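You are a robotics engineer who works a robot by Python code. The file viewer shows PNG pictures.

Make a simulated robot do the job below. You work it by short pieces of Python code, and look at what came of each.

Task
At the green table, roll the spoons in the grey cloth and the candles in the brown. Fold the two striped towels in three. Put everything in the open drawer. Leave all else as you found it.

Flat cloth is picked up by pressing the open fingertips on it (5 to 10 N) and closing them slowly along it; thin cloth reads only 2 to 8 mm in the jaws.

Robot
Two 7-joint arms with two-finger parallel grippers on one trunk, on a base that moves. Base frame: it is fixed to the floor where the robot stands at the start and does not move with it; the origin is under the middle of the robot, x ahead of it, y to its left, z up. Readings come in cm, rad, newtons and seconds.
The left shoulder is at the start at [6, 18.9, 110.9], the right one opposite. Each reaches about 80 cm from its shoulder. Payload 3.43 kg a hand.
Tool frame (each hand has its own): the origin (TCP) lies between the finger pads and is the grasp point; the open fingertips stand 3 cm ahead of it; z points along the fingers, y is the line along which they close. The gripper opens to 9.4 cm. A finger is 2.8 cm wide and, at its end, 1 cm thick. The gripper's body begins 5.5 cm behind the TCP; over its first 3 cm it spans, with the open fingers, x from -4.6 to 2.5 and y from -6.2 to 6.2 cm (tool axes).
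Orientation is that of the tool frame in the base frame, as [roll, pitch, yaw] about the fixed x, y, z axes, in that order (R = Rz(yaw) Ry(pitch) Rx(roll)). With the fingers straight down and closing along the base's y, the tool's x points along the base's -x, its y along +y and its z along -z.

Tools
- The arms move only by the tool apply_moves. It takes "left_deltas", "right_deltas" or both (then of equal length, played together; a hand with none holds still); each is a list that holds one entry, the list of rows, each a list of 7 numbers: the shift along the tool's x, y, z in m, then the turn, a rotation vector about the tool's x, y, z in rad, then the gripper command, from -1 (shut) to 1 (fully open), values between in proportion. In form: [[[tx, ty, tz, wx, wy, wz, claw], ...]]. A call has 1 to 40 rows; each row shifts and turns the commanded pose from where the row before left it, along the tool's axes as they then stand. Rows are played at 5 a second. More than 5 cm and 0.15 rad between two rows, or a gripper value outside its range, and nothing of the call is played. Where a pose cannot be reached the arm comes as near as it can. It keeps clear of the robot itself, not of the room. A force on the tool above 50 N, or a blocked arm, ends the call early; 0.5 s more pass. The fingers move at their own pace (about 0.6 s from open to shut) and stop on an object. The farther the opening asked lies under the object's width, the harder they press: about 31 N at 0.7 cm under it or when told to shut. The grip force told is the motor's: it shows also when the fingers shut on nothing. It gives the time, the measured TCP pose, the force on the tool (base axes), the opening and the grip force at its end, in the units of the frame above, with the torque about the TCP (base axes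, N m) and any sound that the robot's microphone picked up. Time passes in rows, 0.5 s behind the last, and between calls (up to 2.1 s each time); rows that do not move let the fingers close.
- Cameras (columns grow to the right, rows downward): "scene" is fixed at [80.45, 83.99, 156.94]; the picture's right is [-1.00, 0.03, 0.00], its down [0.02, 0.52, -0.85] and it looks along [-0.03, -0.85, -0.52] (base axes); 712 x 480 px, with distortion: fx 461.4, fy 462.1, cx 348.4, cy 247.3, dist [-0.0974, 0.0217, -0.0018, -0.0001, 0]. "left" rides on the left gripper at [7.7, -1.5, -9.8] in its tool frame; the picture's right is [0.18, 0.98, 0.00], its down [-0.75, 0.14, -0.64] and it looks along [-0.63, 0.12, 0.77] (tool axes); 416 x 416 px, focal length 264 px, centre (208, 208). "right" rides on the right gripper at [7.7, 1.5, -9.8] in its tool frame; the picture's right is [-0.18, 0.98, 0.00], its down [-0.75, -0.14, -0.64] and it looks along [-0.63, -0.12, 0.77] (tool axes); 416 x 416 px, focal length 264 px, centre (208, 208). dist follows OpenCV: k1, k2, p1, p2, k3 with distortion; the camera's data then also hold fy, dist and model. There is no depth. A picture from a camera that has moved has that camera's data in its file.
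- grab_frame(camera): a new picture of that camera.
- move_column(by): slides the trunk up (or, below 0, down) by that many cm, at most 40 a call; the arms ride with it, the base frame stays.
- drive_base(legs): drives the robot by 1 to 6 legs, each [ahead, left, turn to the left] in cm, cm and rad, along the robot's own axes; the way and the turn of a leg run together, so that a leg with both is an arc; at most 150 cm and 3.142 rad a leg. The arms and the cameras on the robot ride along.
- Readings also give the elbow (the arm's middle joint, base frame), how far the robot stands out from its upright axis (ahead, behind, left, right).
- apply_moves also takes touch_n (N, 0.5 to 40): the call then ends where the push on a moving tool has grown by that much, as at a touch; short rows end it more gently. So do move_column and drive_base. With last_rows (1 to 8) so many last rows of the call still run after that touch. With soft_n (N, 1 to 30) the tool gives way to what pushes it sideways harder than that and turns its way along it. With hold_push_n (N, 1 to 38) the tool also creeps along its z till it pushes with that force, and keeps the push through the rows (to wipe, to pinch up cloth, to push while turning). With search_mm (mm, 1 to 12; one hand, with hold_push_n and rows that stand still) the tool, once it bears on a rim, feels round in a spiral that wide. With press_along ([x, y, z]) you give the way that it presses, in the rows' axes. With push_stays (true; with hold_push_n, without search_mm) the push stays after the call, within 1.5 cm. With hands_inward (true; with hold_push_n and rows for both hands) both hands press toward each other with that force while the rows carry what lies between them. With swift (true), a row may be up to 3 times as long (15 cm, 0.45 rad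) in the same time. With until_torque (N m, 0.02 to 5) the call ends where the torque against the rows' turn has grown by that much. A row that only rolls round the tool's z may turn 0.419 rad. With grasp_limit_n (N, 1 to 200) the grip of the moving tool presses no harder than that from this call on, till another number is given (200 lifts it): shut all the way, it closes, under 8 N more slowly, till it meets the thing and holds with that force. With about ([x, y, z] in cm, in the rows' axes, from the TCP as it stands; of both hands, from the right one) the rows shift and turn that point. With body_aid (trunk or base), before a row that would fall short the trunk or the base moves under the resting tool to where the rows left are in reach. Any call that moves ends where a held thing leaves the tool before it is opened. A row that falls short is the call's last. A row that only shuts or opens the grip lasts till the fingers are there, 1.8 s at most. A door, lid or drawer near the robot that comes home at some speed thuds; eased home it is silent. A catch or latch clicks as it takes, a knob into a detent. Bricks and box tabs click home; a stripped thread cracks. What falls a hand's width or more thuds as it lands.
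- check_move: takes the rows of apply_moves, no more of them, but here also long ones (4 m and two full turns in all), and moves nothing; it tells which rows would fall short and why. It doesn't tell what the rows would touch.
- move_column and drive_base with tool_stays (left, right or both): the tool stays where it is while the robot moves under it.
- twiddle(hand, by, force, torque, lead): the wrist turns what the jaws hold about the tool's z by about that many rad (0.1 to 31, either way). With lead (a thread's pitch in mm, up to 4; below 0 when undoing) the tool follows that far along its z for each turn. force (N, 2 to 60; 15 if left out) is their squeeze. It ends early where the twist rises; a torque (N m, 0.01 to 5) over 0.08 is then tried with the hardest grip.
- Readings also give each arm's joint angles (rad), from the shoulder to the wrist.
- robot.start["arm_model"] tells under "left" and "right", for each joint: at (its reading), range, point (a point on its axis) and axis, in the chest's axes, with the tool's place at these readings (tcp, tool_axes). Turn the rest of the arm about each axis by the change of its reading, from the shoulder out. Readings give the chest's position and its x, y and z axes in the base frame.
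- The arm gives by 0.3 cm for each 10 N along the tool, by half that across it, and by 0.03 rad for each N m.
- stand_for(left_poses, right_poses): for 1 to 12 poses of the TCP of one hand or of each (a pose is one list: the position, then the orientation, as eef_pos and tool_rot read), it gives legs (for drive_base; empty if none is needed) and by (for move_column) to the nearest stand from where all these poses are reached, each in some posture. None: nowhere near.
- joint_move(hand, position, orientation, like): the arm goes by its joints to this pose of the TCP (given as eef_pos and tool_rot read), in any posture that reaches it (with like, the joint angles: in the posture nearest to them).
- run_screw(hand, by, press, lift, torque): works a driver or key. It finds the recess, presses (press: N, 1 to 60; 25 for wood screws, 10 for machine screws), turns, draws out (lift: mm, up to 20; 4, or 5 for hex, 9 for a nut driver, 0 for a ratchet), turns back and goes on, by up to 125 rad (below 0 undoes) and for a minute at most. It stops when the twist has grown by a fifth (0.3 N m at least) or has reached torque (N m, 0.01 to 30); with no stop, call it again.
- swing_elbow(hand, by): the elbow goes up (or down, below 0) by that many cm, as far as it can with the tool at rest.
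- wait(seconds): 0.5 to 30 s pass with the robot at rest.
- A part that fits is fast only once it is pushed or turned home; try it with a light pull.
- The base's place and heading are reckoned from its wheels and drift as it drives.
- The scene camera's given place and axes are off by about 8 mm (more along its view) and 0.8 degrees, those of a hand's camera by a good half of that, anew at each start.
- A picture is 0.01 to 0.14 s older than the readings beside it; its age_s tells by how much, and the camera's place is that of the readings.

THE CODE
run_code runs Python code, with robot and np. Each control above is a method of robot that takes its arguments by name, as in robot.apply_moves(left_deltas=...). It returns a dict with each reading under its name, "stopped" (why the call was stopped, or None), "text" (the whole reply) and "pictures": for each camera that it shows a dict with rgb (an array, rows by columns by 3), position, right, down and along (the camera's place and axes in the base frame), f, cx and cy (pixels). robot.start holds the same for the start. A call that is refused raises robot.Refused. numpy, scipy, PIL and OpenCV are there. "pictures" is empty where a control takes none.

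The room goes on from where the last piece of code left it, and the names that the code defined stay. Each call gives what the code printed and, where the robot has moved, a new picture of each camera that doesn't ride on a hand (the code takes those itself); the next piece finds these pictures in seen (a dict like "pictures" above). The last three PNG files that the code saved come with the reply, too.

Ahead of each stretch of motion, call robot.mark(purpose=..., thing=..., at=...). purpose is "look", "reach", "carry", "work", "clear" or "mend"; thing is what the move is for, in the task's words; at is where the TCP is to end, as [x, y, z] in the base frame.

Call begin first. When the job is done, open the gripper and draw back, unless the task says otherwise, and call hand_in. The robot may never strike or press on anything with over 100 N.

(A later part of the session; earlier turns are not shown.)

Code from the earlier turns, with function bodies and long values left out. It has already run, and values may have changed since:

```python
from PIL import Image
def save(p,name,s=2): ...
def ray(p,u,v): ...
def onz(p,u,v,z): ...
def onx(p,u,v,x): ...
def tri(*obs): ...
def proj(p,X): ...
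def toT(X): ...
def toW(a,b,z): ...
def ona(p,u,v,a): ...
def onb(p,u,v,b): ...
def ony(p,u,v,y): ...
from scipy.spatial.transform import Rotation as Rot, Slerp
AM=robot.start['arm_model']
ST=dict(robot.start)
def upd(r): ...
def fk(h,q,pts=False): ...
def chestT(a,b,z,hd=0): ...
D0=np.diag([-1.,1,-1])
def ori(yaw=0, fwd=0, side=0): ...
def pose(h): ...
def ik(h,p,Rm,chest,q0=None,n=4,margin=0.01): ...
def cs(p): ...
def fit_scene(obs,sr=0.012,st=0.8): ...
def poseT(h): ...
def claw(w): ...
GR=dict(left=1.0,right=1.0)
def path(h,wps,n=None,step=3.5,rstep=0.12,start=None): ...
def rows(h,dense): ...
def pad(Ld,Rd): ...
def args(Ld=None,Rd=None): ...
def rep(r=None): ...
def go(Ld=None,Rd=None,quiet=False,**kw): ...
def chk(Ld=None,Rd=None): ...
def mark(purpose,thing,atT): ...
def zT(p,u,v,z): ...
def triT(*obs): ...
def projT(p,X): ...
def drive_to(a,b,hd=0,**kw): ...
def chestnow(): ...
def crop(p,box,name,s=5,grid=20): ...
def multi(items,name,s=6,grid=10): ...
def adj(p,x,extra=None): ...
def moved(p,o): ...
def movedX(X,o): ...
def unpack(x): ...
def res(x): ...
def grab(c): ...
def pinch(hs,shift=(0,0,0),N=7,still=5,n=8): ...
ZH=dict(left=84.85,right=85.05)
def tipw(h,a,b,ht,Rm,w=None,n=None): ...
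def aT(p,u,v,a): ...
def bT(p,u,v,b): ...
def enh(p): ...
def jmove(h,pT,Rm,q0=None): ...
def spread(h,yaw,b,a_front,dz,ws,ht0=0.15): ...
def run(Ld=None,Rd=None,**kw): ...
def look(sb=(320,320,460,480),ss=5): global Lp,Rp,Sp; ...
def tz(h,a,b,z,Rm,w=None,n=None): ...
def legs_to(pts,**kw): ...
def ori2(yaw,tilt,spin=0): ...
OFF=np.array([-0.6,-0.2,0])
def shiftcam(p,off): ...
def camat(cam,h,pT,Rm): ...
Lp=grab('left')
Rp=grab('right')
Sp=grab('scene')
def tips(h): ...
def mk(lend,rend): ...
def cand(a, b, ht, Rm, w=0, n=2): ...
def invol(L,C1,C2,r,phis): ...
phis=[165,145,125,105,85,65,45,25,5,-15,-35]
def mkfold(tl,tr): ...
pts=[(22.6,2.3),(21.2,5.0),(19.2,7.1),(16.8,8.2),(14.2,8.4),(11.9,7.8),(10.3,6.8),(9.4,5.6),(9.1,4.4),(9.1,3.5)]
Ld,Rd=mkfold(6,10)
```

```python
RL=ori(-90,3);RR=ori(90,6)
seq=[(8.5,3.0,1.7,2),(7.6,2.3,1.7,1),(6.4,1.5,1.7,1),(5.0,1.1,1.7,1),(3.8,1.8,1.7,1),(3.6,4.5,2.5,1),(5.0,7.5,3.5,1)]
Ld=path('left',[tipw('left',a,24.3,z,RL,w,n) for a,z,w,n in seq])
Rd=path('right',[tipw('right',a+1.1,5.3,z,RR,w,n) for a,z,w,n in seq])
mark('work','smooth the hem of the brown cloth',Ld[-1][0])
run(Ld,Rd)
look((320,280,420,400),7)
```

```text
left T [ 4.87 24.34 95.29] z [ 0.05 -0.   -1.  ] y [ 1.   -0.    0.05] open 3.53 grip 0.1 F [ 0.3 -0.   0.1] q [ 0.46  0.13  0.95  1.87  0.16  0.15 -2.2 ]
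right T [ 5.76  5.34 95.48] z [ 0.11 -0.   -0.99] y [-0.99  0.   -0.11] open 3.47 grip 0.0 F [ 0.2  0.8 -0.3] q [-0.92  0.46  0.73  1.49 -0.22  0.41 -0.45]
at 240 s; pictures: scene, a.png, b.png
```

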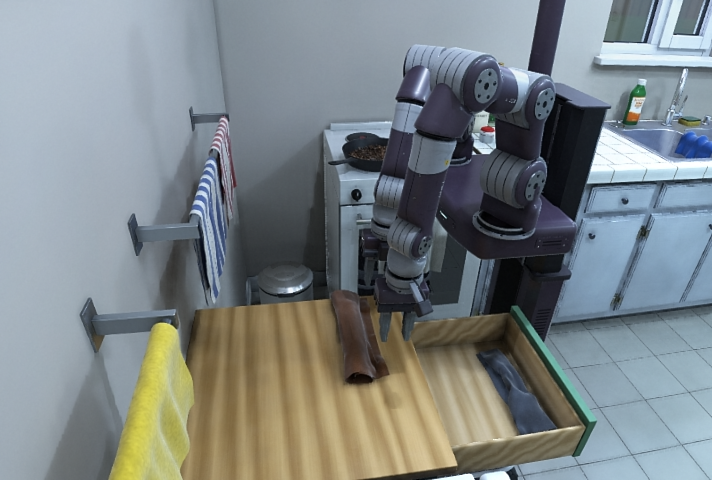

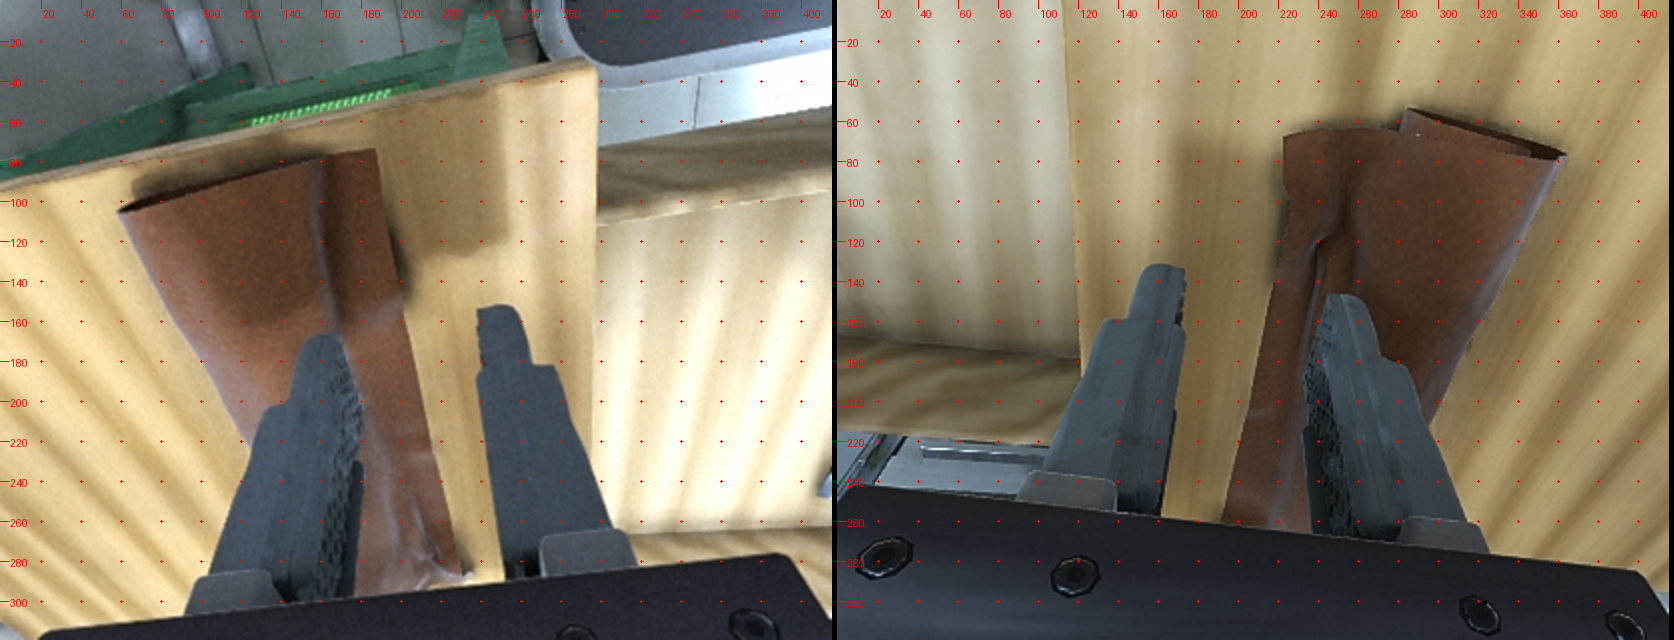

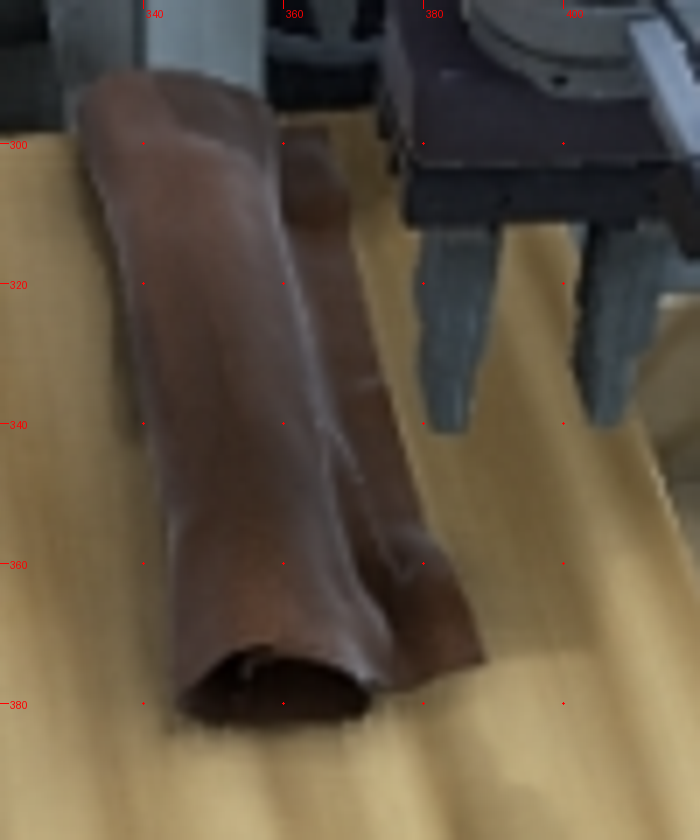

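```python
S2=shiftcam(Sp,OFF)
z0=ZH['left']
print('scene left end',zT(S2,345,380,z0+1.2),zT(S2,373,378,z0+1.2),'tail',zT(S2,389,374,z0+.3))
print('scene mid',zT(S2,341.5,340,z0+1.8),zT(S2,366,340,z0+1.2),'tail',zT(S2,376,338,z0+.3))
print('scene right end',zT(S2,330.5,296,z0+1.5),zT(S2,359,297,z0+1.5),'tail',zT(S2,366.5,298,z0+.3))
print('L',zT(Lp,285,53,z0+1.2),zT(Lp,364,76,z0+1.2),zT(Lp,222,68,z0+.3),zT(Lp,320,165,z0+2),zT(Lp,297,215,z0+2),zT(Lp,228,220,z0+.6),zT(Lp,205,210,z0+.3))
print('R',zT(Rp,59,105,z0+1.4),zT(Rp,188,73,z0+.5),zT(Rp,122,220,z0+2.2),zT(Rp,158,120,z0+.8))
multi([(Rp,(0,0,416,416),2),(Lp,(0,0,416,416),2)],'a.png',3,20)
```

```text
scene left end [15.3  28.67 86.05] [ 9.61 28.79 86.05] tail [ 5.96 27.28 85.15]
scene mid [14.78 17.6  86.65] [ 9.3  17.57 86.05] tail [ 6.77 16.22 85.15]
scene right end [15.72  1.16 86.35] [ 8.69  2.33 86.35] tail [ 6.62  1.41 85.15]
L [ 9.48 29.08 86.05] [15.33 28.72 86.05] [ 5.87 27.38 85.15] [15.   22.13 86.85] [15.33 16.66 86.85] [ 9.44 13.89 85.45] [ 6.95 14.65 85.15]
R [17.27  1.59 86.25] [ 7.47  1.2  85.35] [16.43 12.4  87.05] [10.43  3.93 85.65]
at 240 s; pictures: a.png
```

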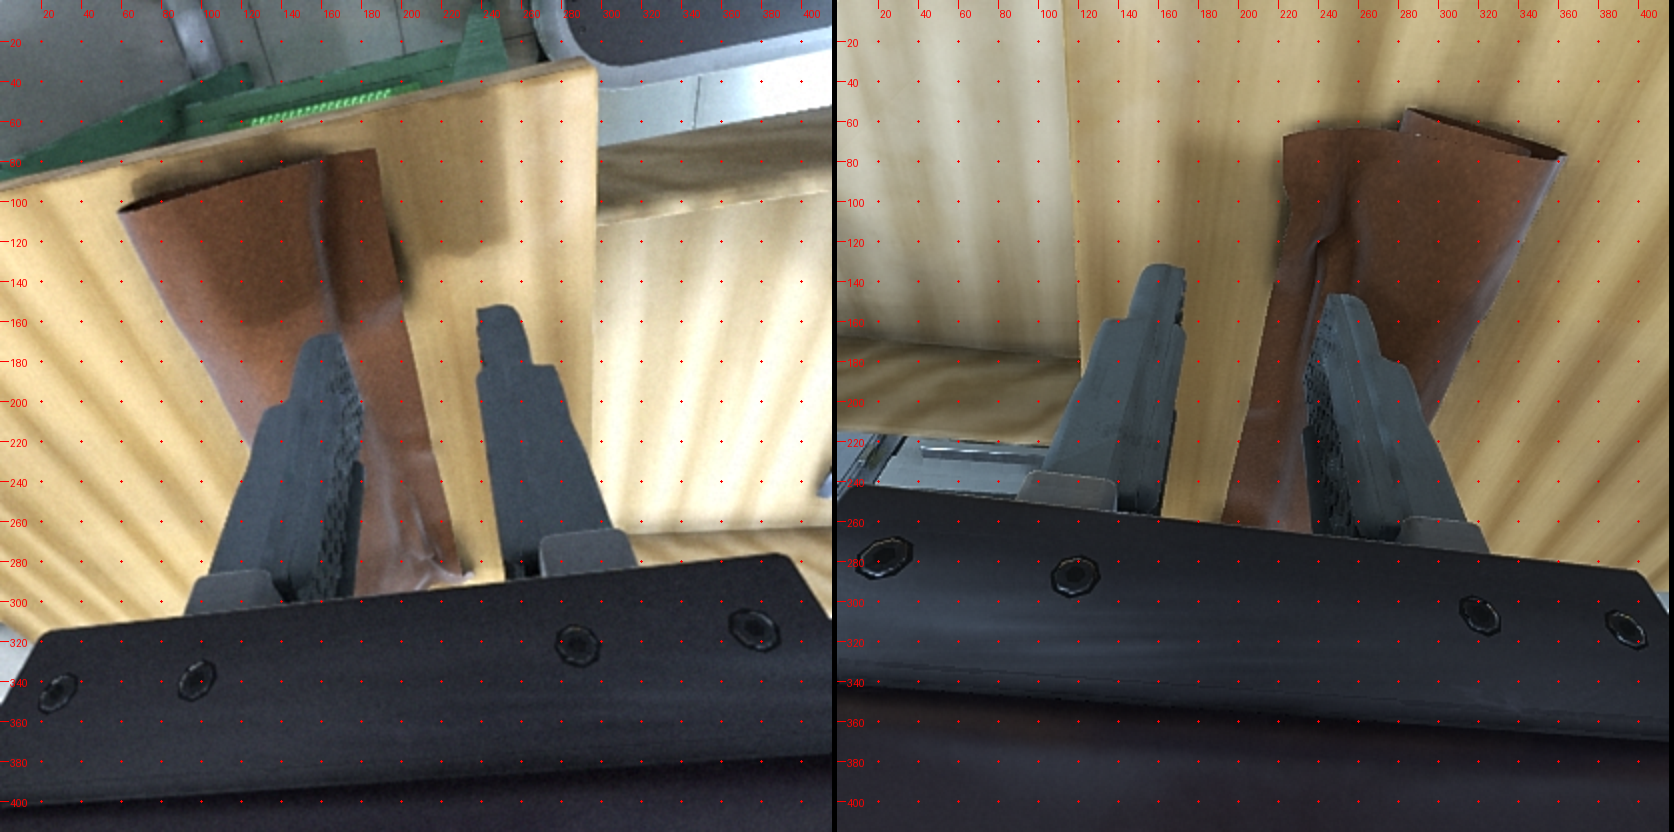

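```python
crop(Sp,(400,300,610,480),'a.png',6,20)
crop(Sp,(170,100,260,320),'b.png',5,10)
for h in ('left','right'): print(np.round(AM[h]['range'],2).tolist())
print(np.round(AM['left']['point'],1).tolist(),AM['left']['tcp'])
print(chestnow())
for uv in [(478,355),(497,349),(492,378),(515,372),(508,400),(535,400),(520,433),(556,429)]: print(uv,zT(S2,*uv,72.2))
```

```text
[[-2.25, 2.25], [-0.31, 2.71], [-0.45, 1.66], [0.03, 2.57], [-2.86, 2.86], [-2.01, 0.96], [-3.0, 3.0]]
[[-2.25, 2.25], [-0.31, 2.71], [-0.45, 1.66], [0.03, 2.57], [-2.86, 2.86], [-2.01, 0.96], [-3.0, 3.0]]
[[5.8, 18.8, -9.9], [5.8, 18.8, 0.1], [14.4, 20.6, 13.3], [26.9, 23.3, 23.3], [35.8, 25.2, 21.1], [50.4, 28.4, 10.4], [50.4, 28.4, 3.4]] [50.3, 28.32, -10.06]
(array([-25.60228905,  -6.34521045, 121.5       ]), array([[ 1.00002988e+00, -4.06147495e-03,  1.20553071e-03],
       [ 4.06147495e-03,  1.00002988e+00,  9.83206853e-04],
       [-1.30000000e-03, -1.00000000e-03,  1.00000000e+00]]))
(478, 355) [-21.32  11.92  72.2 ]
(497, 349) [-27.13  10.47  72.2 ]
(492, 378) [-21.98  19.97  72.2 ]
(515, 372) [-28.5   18.88  72.2 ]
(508, 400) [-23.18  27.03  72.2 ]
(535, 400) [-29.55  27.96  72.2 ]
(520, 433) [-22.15  36.1   72.2 ]
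(556, 429) [-30.59  36.34  72.2 ]
at 240 s; pictures: a.png, b.png
```

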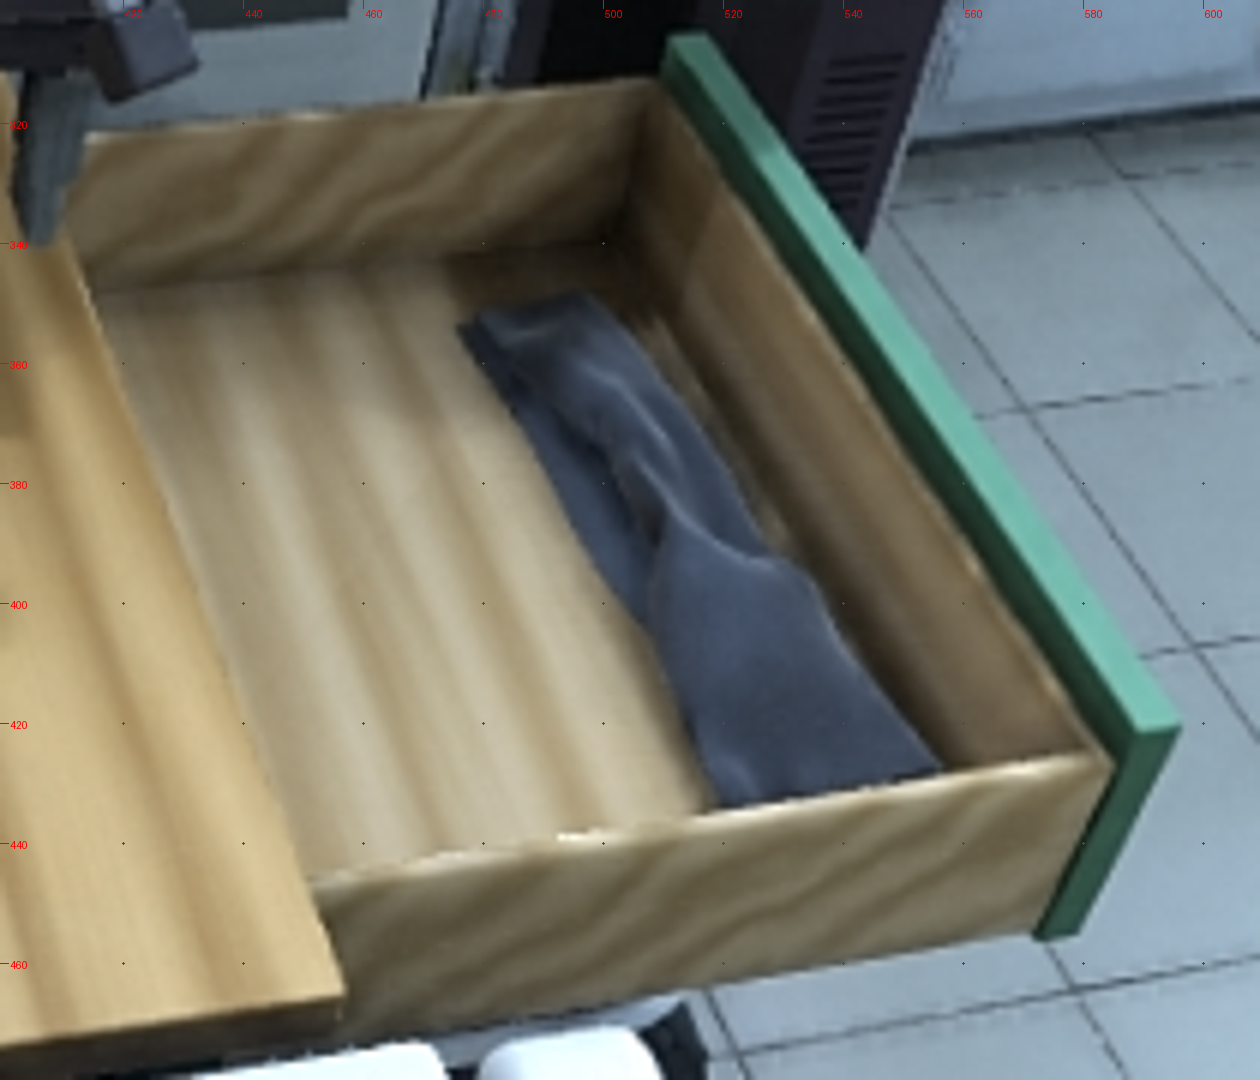

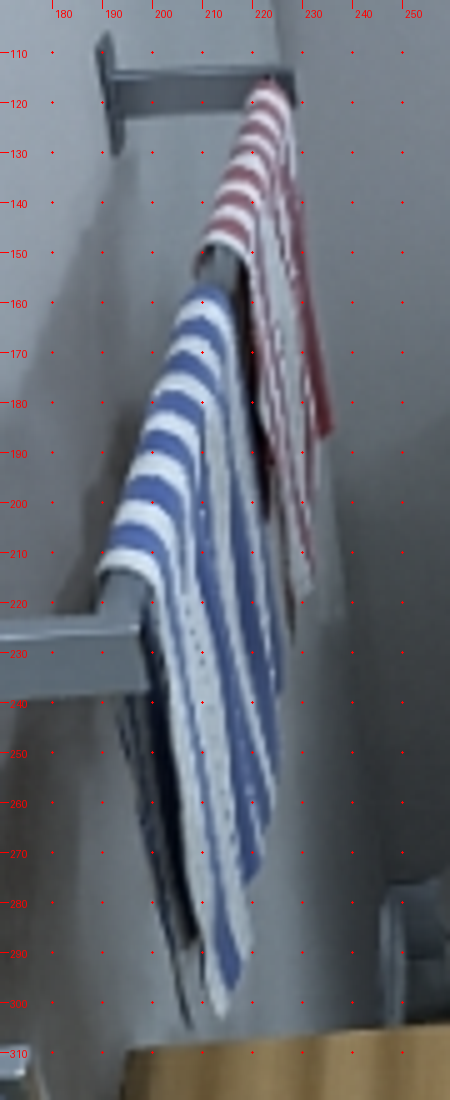

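```python
def oriS(pitch,side): return Rot.from_euler('y',-pitch,degrees=True).as_matrix()@Rot.from_euler('x',side,degrees=True).as_matrix()@D0
def chestat(a,b,z,hd=0): return (np.array([a,b,z],float),Rot.from_euler('z',hd,degrees=True).as_matrix())
def fkpts(h,q,chest):
    cp,cR=chest
    ax0=np.array(AM[h]['axis']);ax0=ax0/np.linalg.norm(ax0,axis=1)[:,None];p0=np.array(AM[h]['point']);at=np.array(AM[h]['at'])
    Rm_=np.eye(3);t=np.zeros(3);B=[]
    Rs=Rot.from_rotvec(ax0*(np.array(q)-at)[:,None]).as_matrix()
    for i in range(7):
        B.append(Rm_@p0[i]+t);t=Rm_@(p0[i]-Rs[i]@p0[i])+t;Rm_=Rm_@Rs[i]
    B.append(Rm_@np.array(AM[h]['tcp'])+t)
    return (cR@np.array(B).T).T+cp
def allik(h,p,Rm,chest,N=14):
    lo,hi=np.array(AM[h]['range']).T;rng=np.random.default_rng(1);out=[]
    for k in range(N):
        q0=lo+(hi-lo)*rng.random(7);q0[0]*=.4
        q,e=ik(h,p,Rm,chest,q0,1)
        if e<0.05 and not any(np.abs(q-o).max()<0.6 for o in out): out.append(q)
    return out
for cz in (121.5,110):
  ch=chestat(-25.6,-6.3,cz)
  for h,b,sd in [('left',21.3,-50),('right',2,50),('left',-6,-50),('right',-25,50)]:
    for pit in (90,):
        Rm=oriS(pit,sd);p=np.array([39.5,b,105.5])-3*Rm[:,2]
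        print(cz,h,b,pit)
        for q in allik(h,p,Rm,ch): print('   ',q,'elbow',fkpts(h,q,ch)[3].round(0))
```

```text
121.5 left 21.3 90
    [ 0.55  1.6  -0.44  1.3  -1.45 -1.47  0.68] elbow [  7.  29. 124.]
    [ 0.55  1.16  0.62  0.53 -1.47 -1.46  0.82] elbow [  5.  28. 121.]
121.5 right 2 90
    [-0.21  1.46 -0.44  1.72 -0.71 -1.25  0.26] elbow [ 11. -19. 129.]
    [-0.21  1.15  0.17  1.39 -0.71 -1.24  0.27] elbow [ 10. -19. 129.]
    [-0.21  0.82  1.    0.68 -0.78 -1.08  0.43] elbow [  6. -20. 125.]
    [-0.21  0.8   1.35  0.16  2.28  0.95 -2.54] elbow [  3. -20. 121.]
121.5 left -6 90
    [-0.01  1.44 -0.44  1.77 -0.9  -1.33  0.29] elbow [ 11.  12. 129.]
    [-0.01  1.13  0.17  1.44 -0.9  -1.32  0.3 ] elbow [ 11.  12. 129.]
    [-0.01  0.79  1.02  0.73 -0.96 -1.19  0.48] elbow [  6.  12. 126.]
121.5 right -25 90
    [ 0.38  1.5  -0.44  1.58 -1.29 -1.42  0.49] elbow [  9. -37. 127.]
    [ 0.38  0.95  0.84  0.66 -1.33 -1.37  0.67] elbow [  6. -35. 124.]
110 left 21.3 90
    [ 0.55  1.31 -0.44  1.47 -1.46 -1.46  0.8 ] elbow [  6.  28. 122.]
    [ 0.55  0.86  0.56  0.82 -1.48 -1.45  0.9 ] elbow [  4.  27. 119.]
    [ 0.55  0.78  1.03  0.21 -1.5  -1.43  1.12] elbow [  2.  26. 114.]
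110 right 2 90
    [-0.21  1.15 -0.44  1.86 -0.75 -1.13  0.38] elbow [  7. -20. 126.]
    [-0.21  0.53  0.88  0.99 -0.82 -1.01  0.52] elbow [  4. -20. 123.]
    [-0.21  0.42  1.2   0.65  2.26  0.92 -2.51] elbow [  2. -21. 120.]
110 left -6 90
    [-0.01  1.14 -0.44  1.91 -0.94 -1.23  0.43] elbow [  8.  12. 127.]
    [-0.01  0.49  0.9   1.03 -1.   -1.13  0.59] elbow [  4.  12. 124.]
110 right -25 90
    [ 0.38  1.21 -0.44  1.72 -1.32 -1.38  0.63] elbow [  7. -36. 125.]
    [ 0.38  0.65  0.75  0.95 -1.35 -1.35  0.77] elbow [  4. -35. 122.]
    [ 0.38  0.53  1.27  0.31 -1.4  -1.3   1.  ] elbow [  1. -34. 117.]
at 240 s; pictures: none, as the robot has not moved
```

```python
def fkT(h,q,chest):
    cp,cR=chest
    ax0=np.array(AM[h]['axis']);ax0=ax0/np.linalg.norm(ax0,axis=1)[:,None];p0=np.array(AM[h]['point']);at=np.array(AM[h]['at'])
    Rm_=np.eye(3);t=np.zeros(3)
    Rs=Rot.from_rotvec(ax0*(np.array(q)-at)[:,None]).as_matrix()
    for i in range(7):
        t=Rm_@(p0[i]-Rs[i]@p0[i])+t;Rm_=Rm_@Rs[i]
    M=cR@Rm_@np.array(AM[h]['tool_axes']).T
    return cR@(Rm_@np.array(AM[h]['tcp'])+t)+cp,Rot.from_matrix(M).as_matrix()
def jpath(h,p1,R1,q1,n,w=None):
    ch=chestnow();q0=np.array(ST[h+'_joint angles']);p0,R0=poseT(h);g0=GR[h];g1=g0 if w is None else claw(w)
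    a0,A0=fkT(h,q0,ch);a1,A1=fkT(h,q1,ch)
    e0=p0-a0;e1=np.array(p1)-a1;r0=Rot.from_matrix(R0@A0.T).as_rotvec();r1=Rot.from_matrix(R1@A1.T).as_rotvec();out=[]
    for i in range(1,n+1):
        s=i/n;a,A=fkT(h,q0+(np.array(q1)-q0)*s,ch)
        out.append((a+e0*(1-s)+e1*s,Rot.from_rotvec(r0*(1-s)+r1*s).as_matrix()@A,g0+(g1-g0)*s))
    return out
def steps(h,d):
    r=np.array(rows(h,d));return np.linalg.norm(r[:,:3],axis=1).max().round(3),np.linalg.norm(r[:,3:6],axis=1).max().round(3)
Rm=oriS(75,40);p=np.array([21,-12,106])-3*Rm[:,2]
q,e=ik('right',p,Rm,chestnow(),[-0.1,1.0,0.0,1.9,-0.7,-1.2,0.3],1);print(q,e)
Rd=jpath('right',p,Rm,q,17,3.0);print(steps('right',Rd));print(np.round([d[0] for d in Rd],1))
RL=ori(-90,0)
Ld=path('left',[tipw('left',7.0,23.5,8.0,RL,5,2),tipw('left',11.0,19,8.0,RL,7.4,3),tipw('left',12.2,15.3,6.8,RL,7.6,3),tipw('left',12.25,14.7,4.0,RL,7.6,3),tipw('left',12.25,14.7,0.7,RL,7.6,4)])
chk(Ld,Rd)
```

```text
[ 0.08  0.82  0.21  2.37 -0.77 -1.56 -0.01] 0.0
(np.float64(0.025), np.float64(0.118))
[[ 7.800e+00  4.600e+00  9.500e+01]
 [ 9.600e+00  3.700e+00  9.460e+01]
 [ 1.130e+01  2.900e+00  9.440e+01]
 [ 1.280e+01  1.900e+00  9.430e+01]
 [ 1.410e+01  9.000e-01  9.430e+01]
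 [ 1.530e+01 -1.000e-01  9.450e+01]
 [ 1.620e+01 -1.100e+00  9.480e+01]
 [ 1.700e+01 -2.200e+00  9.530e+01]
 [ 1.770e+01 -3.300e+00  9.590e+01]
 [ 1.820e+01 -4.400e+00  9.670e+01]
 [ 1.860e+01 -5.600e+00  9.770e+01]
 [ 1.890e+01 -6.800e+00  9.880e+01]
 [ 1.910e+01 -8.000e+00  1.001e+02]
 [ 1.910e+01 -9.400e+00  1.015e+02]
 [ 1.910e+01 -1.080e+01  1.031e+02]
 [ 1.900e+01 -1.230e+01  1.048e+02]
 [ 1.880e+01 -1.390e+01  1.066e+02]]
every row is in reach
at 240 s; pictures: scene
```

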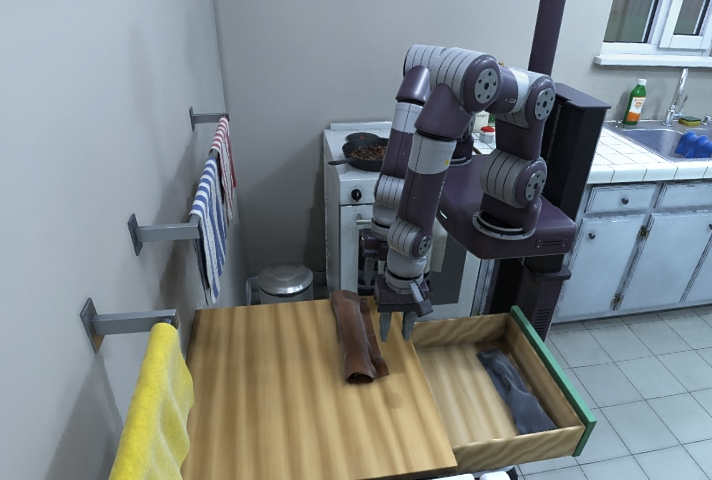

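```python
def jpath(h,p1,R1,q1,n,w=None,lead=1.0):
    ch=chestnow();q0=np.array(ST[h+'_joint angles']);p0,R0=poseT(h);g0=GR[h];g1=g0 if w is None else claw(w)
    a0,A0=fkT(h,q0,ch);a1,A1=fkT(h,q1,ch)
    e0=p0-a0;e1=np.array(p1)-a1;r0=Rot.from_matrix(R0@A0.T).as_rotvec();r1=Rot.from_matrix(R1@A1.T).as_rotvec();out=[]
    for i in range(1,n+1):
        s=i/n;sv=np.array([1-(1-s)**lead]*4+[s]*3) if lead>=1 else np.array([s**(1/lead)]*4+[s]*3)
        a,A=fkT(h,q0+(np.array(q1)-q0)*sv,ch)
        out.append((a+e0*(1-s)+e1*s,Rot.from_rotvec(r0*(1-s)+r1*s).as_matrix()@A,g0+(g1-g0)*s))
    return out
Rm=oriS(75,40);p=np.array([23,-12,107])-3*Rm[:,2]
q,e=ik('right',p,Rm,chestnow(),[-0.1,0.9,0.2,2.0,-0.7,-1.2,0.1],1);print(q,e)
Rd=jpath('right',p,Rm,q,16,3.0,1.35);print(steps('right',Rd));np.set_printoptions(suppress=True);print(np.round([d[0]+3*d[1][:,2] for d in Rd],1))
chk(Ld,Rd)
```

```text
[ 0.08  0.72  0.29  2.27 -0.77 -1.47  0.07] 0.0
(np.float64(0.031), np.float64(0.118))
[[  8.7   3.8  92. ]
 [ 11.1   2.2  91.6]
 [ 13.1   0.7  91.4]
 [ 14.9  -0.9  91.3]
 [ 16.4  -2.4  91.5]
 [ 17.7  -3.8  91.8]
 [ 18.8  -5.1  92.4]
 [ 19.8  -6.3  93.1]
 [ 20.5  -7.4  94.1]
 [ 21.2  -8.4  95.3]
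 [ 21.7  -9.3  96.7]
 [ 22.2 -10.1  98.3]
 [ 22.5 -10.8 100.2]
 [ 22.8 -11.4 102.2]
 [ 22.9 -11.9 104.5]
 [ 23.  -12.  107. ]]
right hand would fall short: row 15, 16 (row 15: joint 3, 6 at its end (1 is at the shoulder); short by 0.4 cm and 0.035 rad; another posture of the arm reaches the last pose; with body_aid the robot looks for a place from which the rows are in reach)
at 240 s; pictures: scene
```

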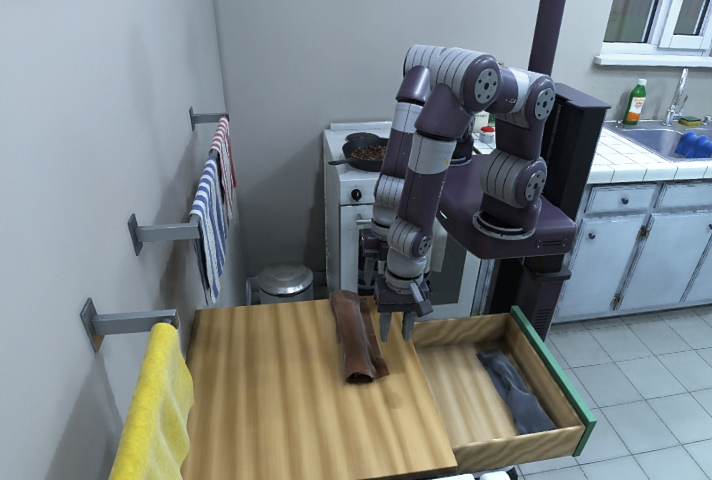

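```python
best=None
for zt,lead,n in [(110,1.15,17),(110,1.0,17),(109,1.1,18),(108,1.1,17),(106,1.0,17)]:
    Rm=oriS(75,40);p=np.array([21,-14,zt])-3*Rm[:,2]
    q,e=ik('right',p,Rm,chestnow(),[-0.1,1.0,0.0,1.9,-0.7,-1.2,0.3],1)
    Rd=jpath('right',p,Rm,q,n,3.0,lead)
    t=robot.check_move(**args(Ld,Rd))['text']
    tp=np.array([d[0]+3*d[1][:,2] for d in Rd])
    print(zt,lead,n,q,steps('right',Rd),tp[:,2].min().round(1),t[:60])
    if t.startswith('every') and best is None: best=Rd
print(np.round([d[0]+3*d[1][:,2] for d in best],1))
```

```text
110 1.15 17 [ 0.17  0.68  0.16  2.45 -0.86 -1.47  0.06] (np.float64(0.027), np.float64(0.112)) 92.2 every row is in reach
110 1.0 17 [ 0.17  0.68  0.16  2.45 -0.86 -1.47  0.06] (np.float64(0.025), np.float64(0.116)) 92.3 every row is in reach
109 1.1 18 [ 0.17  0.71  0.17  2.43 -0.86 -1.48  0.04] (np.float64(0.025), np.float64(0.107)) 92.1 right hand would fall short: row 17, 18 (row 17: joint 2, 6 
108 1.1 17 [ 0.17  0.75  0.19  2.41 -0.86 -1.5   0.02] (np.float64(0.026), np.float64(0.115)) 91.8 every row is in reach
106 1.0 17 [ 0.17  0.82  0.21  2.37 -0.86 -1.53 -0.02] (np.float64(0.025), np.float64(0.121)) 91.4 every row is in reach
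[[  8.6   4.2  92.3]
 [ 10.8   2.9  92.2]
 [ 12.8   1.6  92.3]
 [ 14.6   0.3  92.5]
 [ 16.1  -1.1  92.8]
 [ 17.4  -2.4  93.3]
 [ 18.5  -3.7  94. ]
 [ 19.3  -4.9  94.8]
 [ 20.   -6.1  95.8]
 [ 20.6  -7.3  97. ]
 [ 20.9  -8.4  98.3]
 [ 21.2  -9.4  99.8]
 [ 21.4 -10.4 101.5]
 [ 21.4 -11.4 103.4]
 [ 21.3 -12.4 105.4]
 [ 21.2 -13.3 107.6]
 [ 21.  -14.  110. ]]
at 240 s; pictures: scene
```

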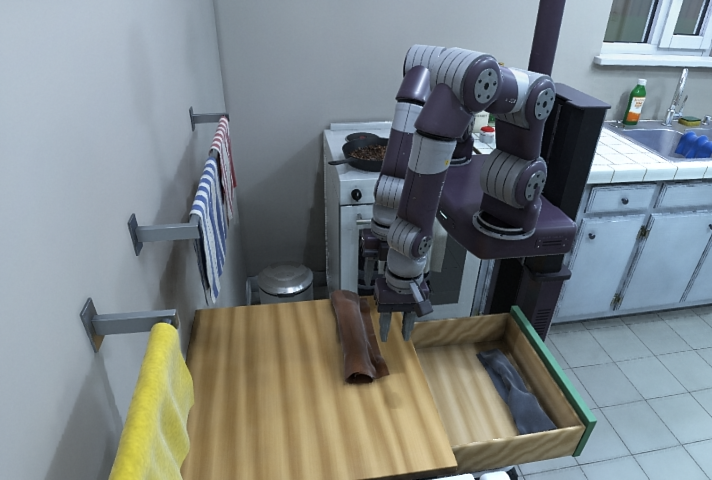

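```python
mark('reach','candles rolled in the brown cloth',Ld[-1][0])
run(Ld,best)
look((320,280,420,400),7)
crop(Rp,(0,0,416,416),'c.png',2.5,20)
```

```text
left T [12.28 14.61 88.54] z [-0. -0. -1.] y [ 1.  0. -0.] open 7.42 grip 0.0 F [0.  0.2 0.3] q [ 0.06  0.49  0.88  1.58  0.    0.19 -1.63]
right T [ 19.31 -14.61 107.19] z [ 0.69  0.62 -0.36] y [-0.65  0.76  0.08] open 3.19 grip 0.1 F [-1.2  0.5 -0.2] q [ 0.09 -0.34  1.57  1.5   2.15  0.95 -2.7 ]
at 244 s; pictures: scene, a.png, b.png, c.png
```

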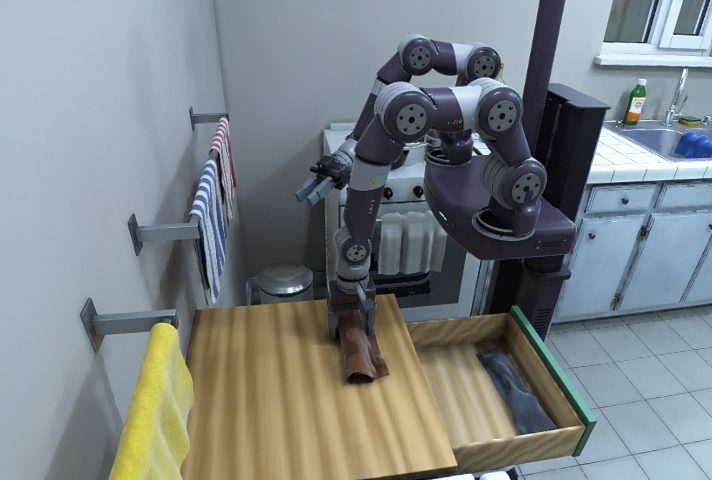

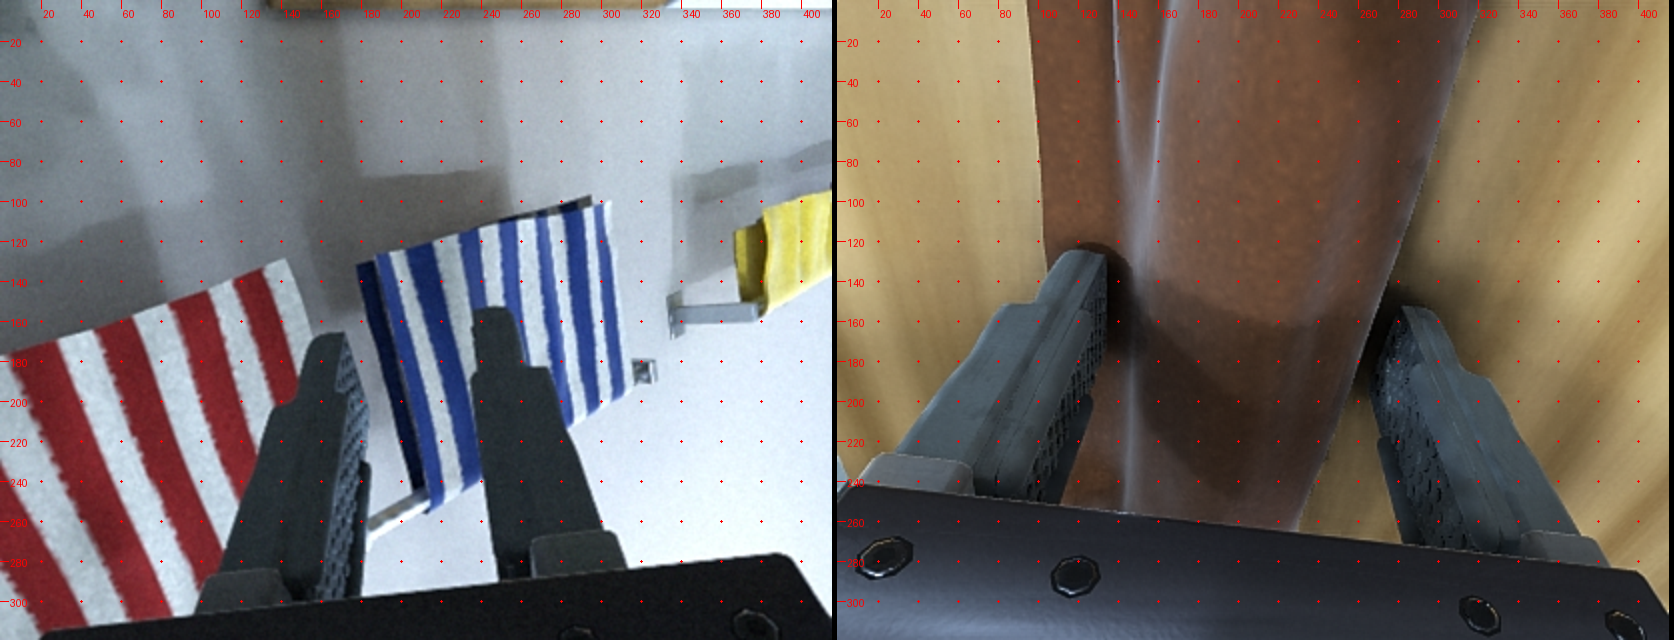

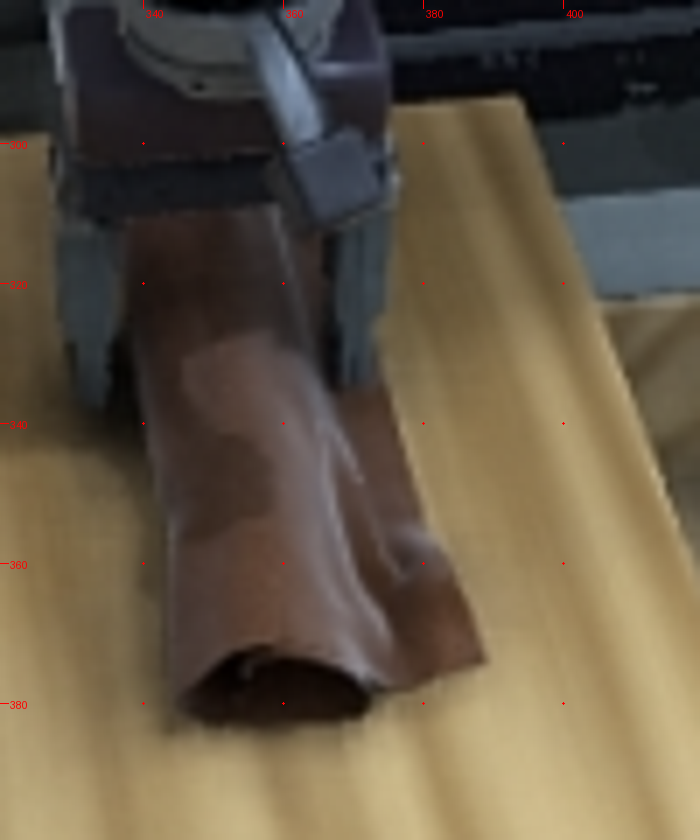

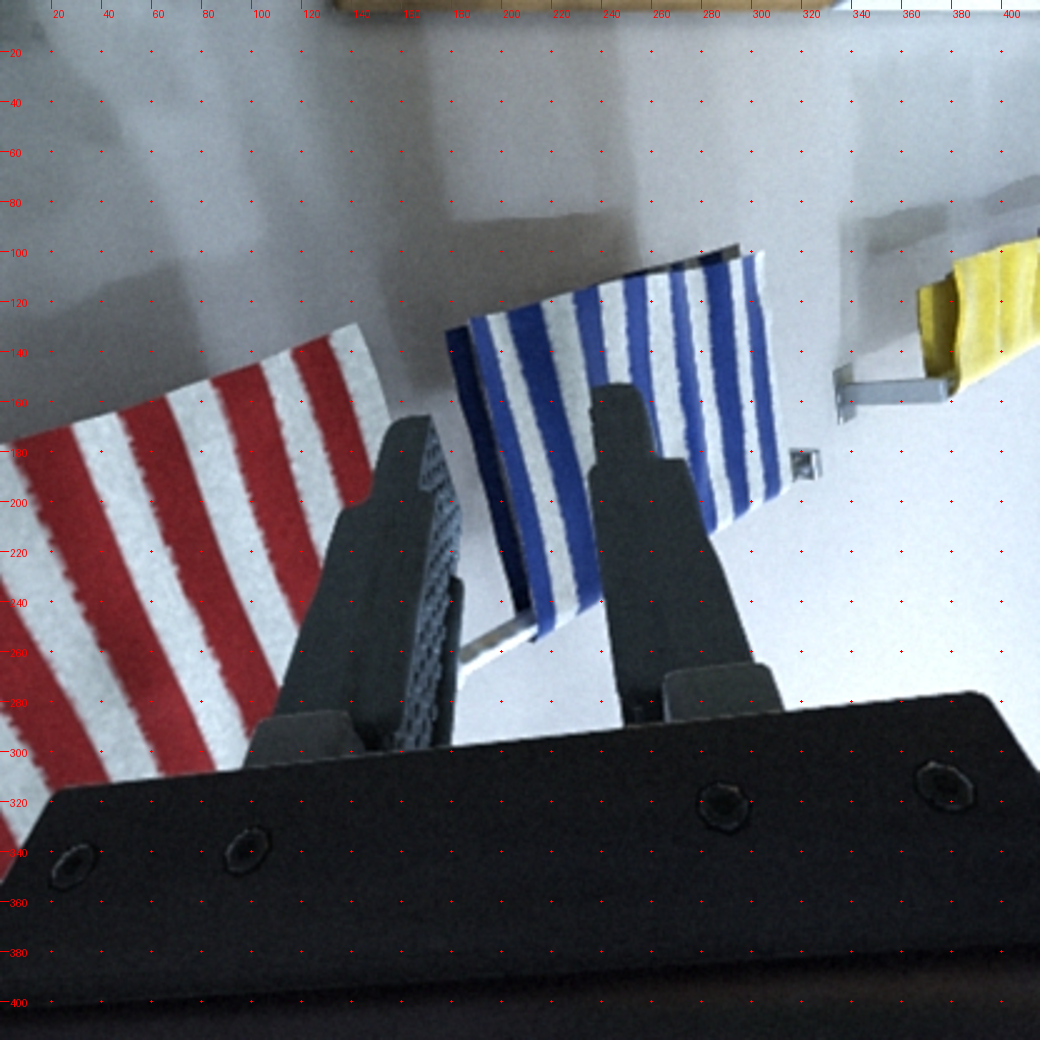

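```python
RpT1=Rp;SpT1=Sp
mark('carry','candles rolled in the brown cloth',(12.25,14.7,96))
Ld=path('left',[(None,None,5.6,2),(None,None,0,1),(None,None,0,4)])
go(Ld,None,grasp_limit_n=16)
look((320,280,420,400),7)
```

```text
left T [12.28 14.6  88.65] z [-0. -0. -1.] y [ 1.  0. -0.] open 3.98 grip 13.4 F [0.1 0.8 0.7] q [ 0.06  0.48  0.88  1.59  0.01  0.19 -1.64]
right T [ 19.32 -14.58 107.15] z [ 0.69  0.62 -0.36] y [-0.65  0.76  0.08] open 3.19 grip 0.1 F [-1.2  0.3  0. ] q [ 0.09 -0.34  1.57  1.5   2.15  0.95 -2.7 ]
at 246 s; pictures: scene, a.png, b.png
```

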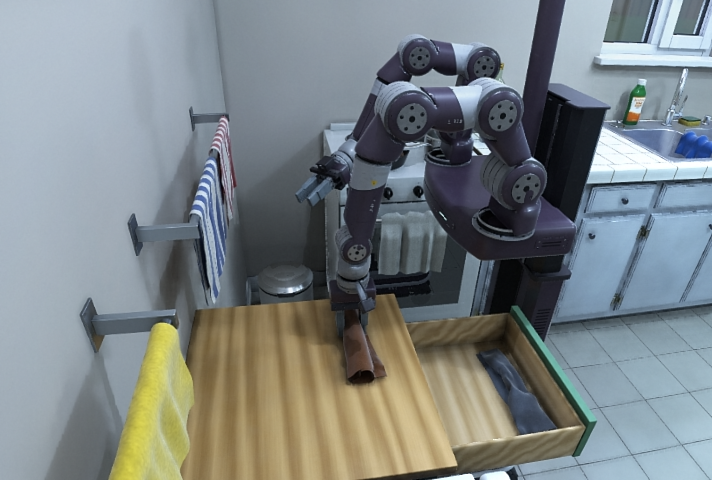

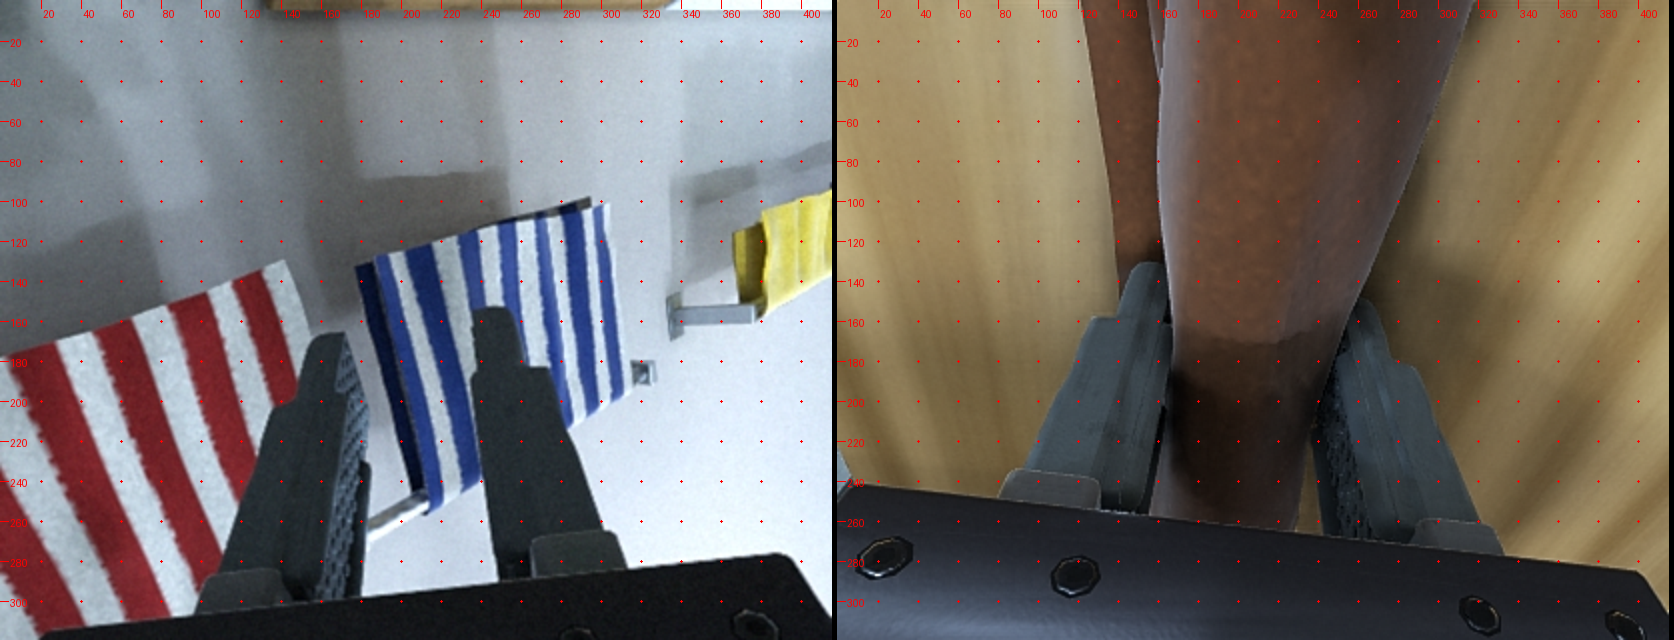

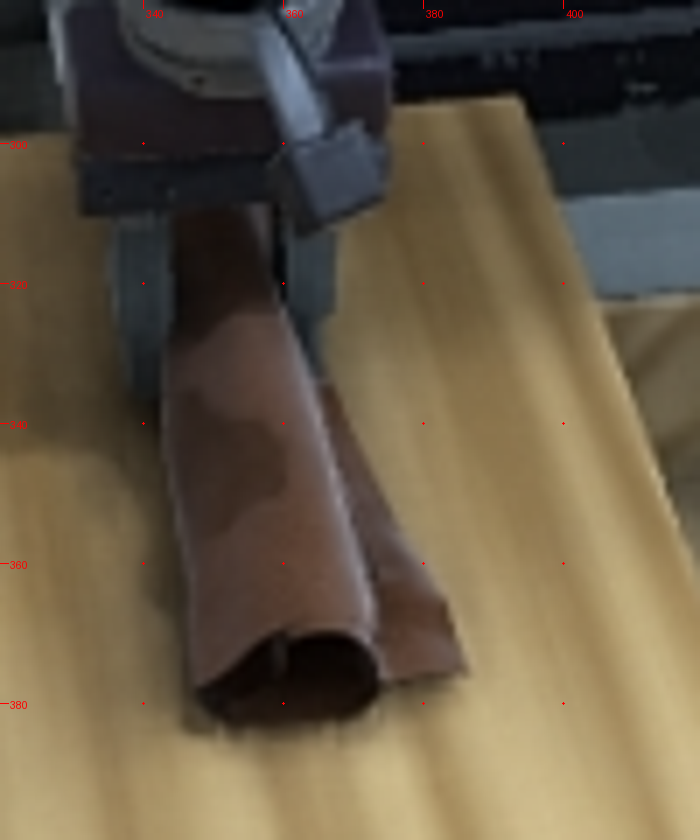

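```python
RL=ori(-90,0)
Ld=path('left',[tipw('left',12.3,14.7,2.0,RL,0,2),tipw('left',12.6,15.5,5.0,RL,0,2),tipw('left',14,19.5,8.0,RL,0,3),tipw('left',16,24.3,8.5,RL,0,3)])
run(Ld,None)
look((300,300,420,440),6)
for ba in (-52,-56,-60,-64):
  for cz in (121.5,110):
    ch=chestat(ba,-6.3,cz)
    print(ba,cz,[ik('left',tz('left',a,24.3,z,ori(-90,t))[0],ori(-90,t),ch,ST['left_joint angles'],1) for a,z,t in [(-13,80,0),(-19,72.3,15)]])
```

```text
left T [16.05 24.33 96.32] z [ 0. -0. -1.] y [ 1. -0.  0.] open 2.38 grip 13.8 F [ 0.1 -0.  -1.5] q [ 0.32  0.41  0.72  1.54  0.01  0.47 -1.9 ]
right T [ 19.32 -14.6  107.17] z [ 0.69  0.62 -0.36] y [-0.65  0.76  0.08] open 3.19 grip 0.1 F [-1.5  0.5 -0.3] q [ 0.09 -0.34  1.57  1.5   2.15  0.95 -2.7 ]
-52 121.5 [(array([ 0.34,  0.75,  0.84,  1.36,  0.  ,  0.19, -1.91]), 0.01), (array([ 0.51,  0.79,  1.27,  1.19, -0.36, -0.36, -1.72]), 0.0)]
-52 110 [(array([ 0.34,  0.4 ,  0.78,  1.59, -0.  ,  0.37, -1.91]), 0.0), (array([ 0.51,  0.29,  1.27,  1.57, -0.52, -0.25, -1.55]), 0.01)]
-56 121.5 [(array([ 0.31,  0.84,  0.76,  1.24,  0.  ,  0.3 , -1.88]), 0.01), (array([ 0.44,  0.84,  1.18,  1.13, -0.42, -0.27, -1.59]), 0.01)]
-56 110 [(array([ 0.31,  0.51,  0.71,  1.46,  0.  ,  0.46, -1.88]), 0.01), (array([ 0.44,  0.09,  1.65,  1.1 ,  1.  ,  0.13, -2.99]), 0.17)]
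-60 121.5 [(array([ 0.28,  0.95,  0.67,  1.11,  0.  ,  0.42, -1.85]), 0.0), (array([ 0.38,  0.94,  1.02,  1.12, -0.5 , -0.2 , -1.46]), 0.02)]
-60 110 [(array([ 0.28,  0.62,  0.64,  1.32,  0.  ,  0.56, -1.85]), 0.0), (array([ 0.38,  0.18,  1.64,  0.91,  0.52,  0.19, -2.46]), 0.01)]
-64 121.5 [(array([ 0.25,  1.07,  0.56,  0.96,  0.  ,  0.55, -1.83]), 0.01), (array([ 0.34,  0.86,  1.48,  0.38,  0.47,  0.19, -2.37]), 0.01)]
-64 110 [(array([ 0.26,  0.75,  0.56,  1.16,  0.  ,  0.67, -1.83]), 0.01), (array([ 0.34,  0.42,  1.3 ,  1.03,  0.55,  0.17, -2.45]), 0.02)]
at 249 s; pictures: scene, a.png, b.png
```

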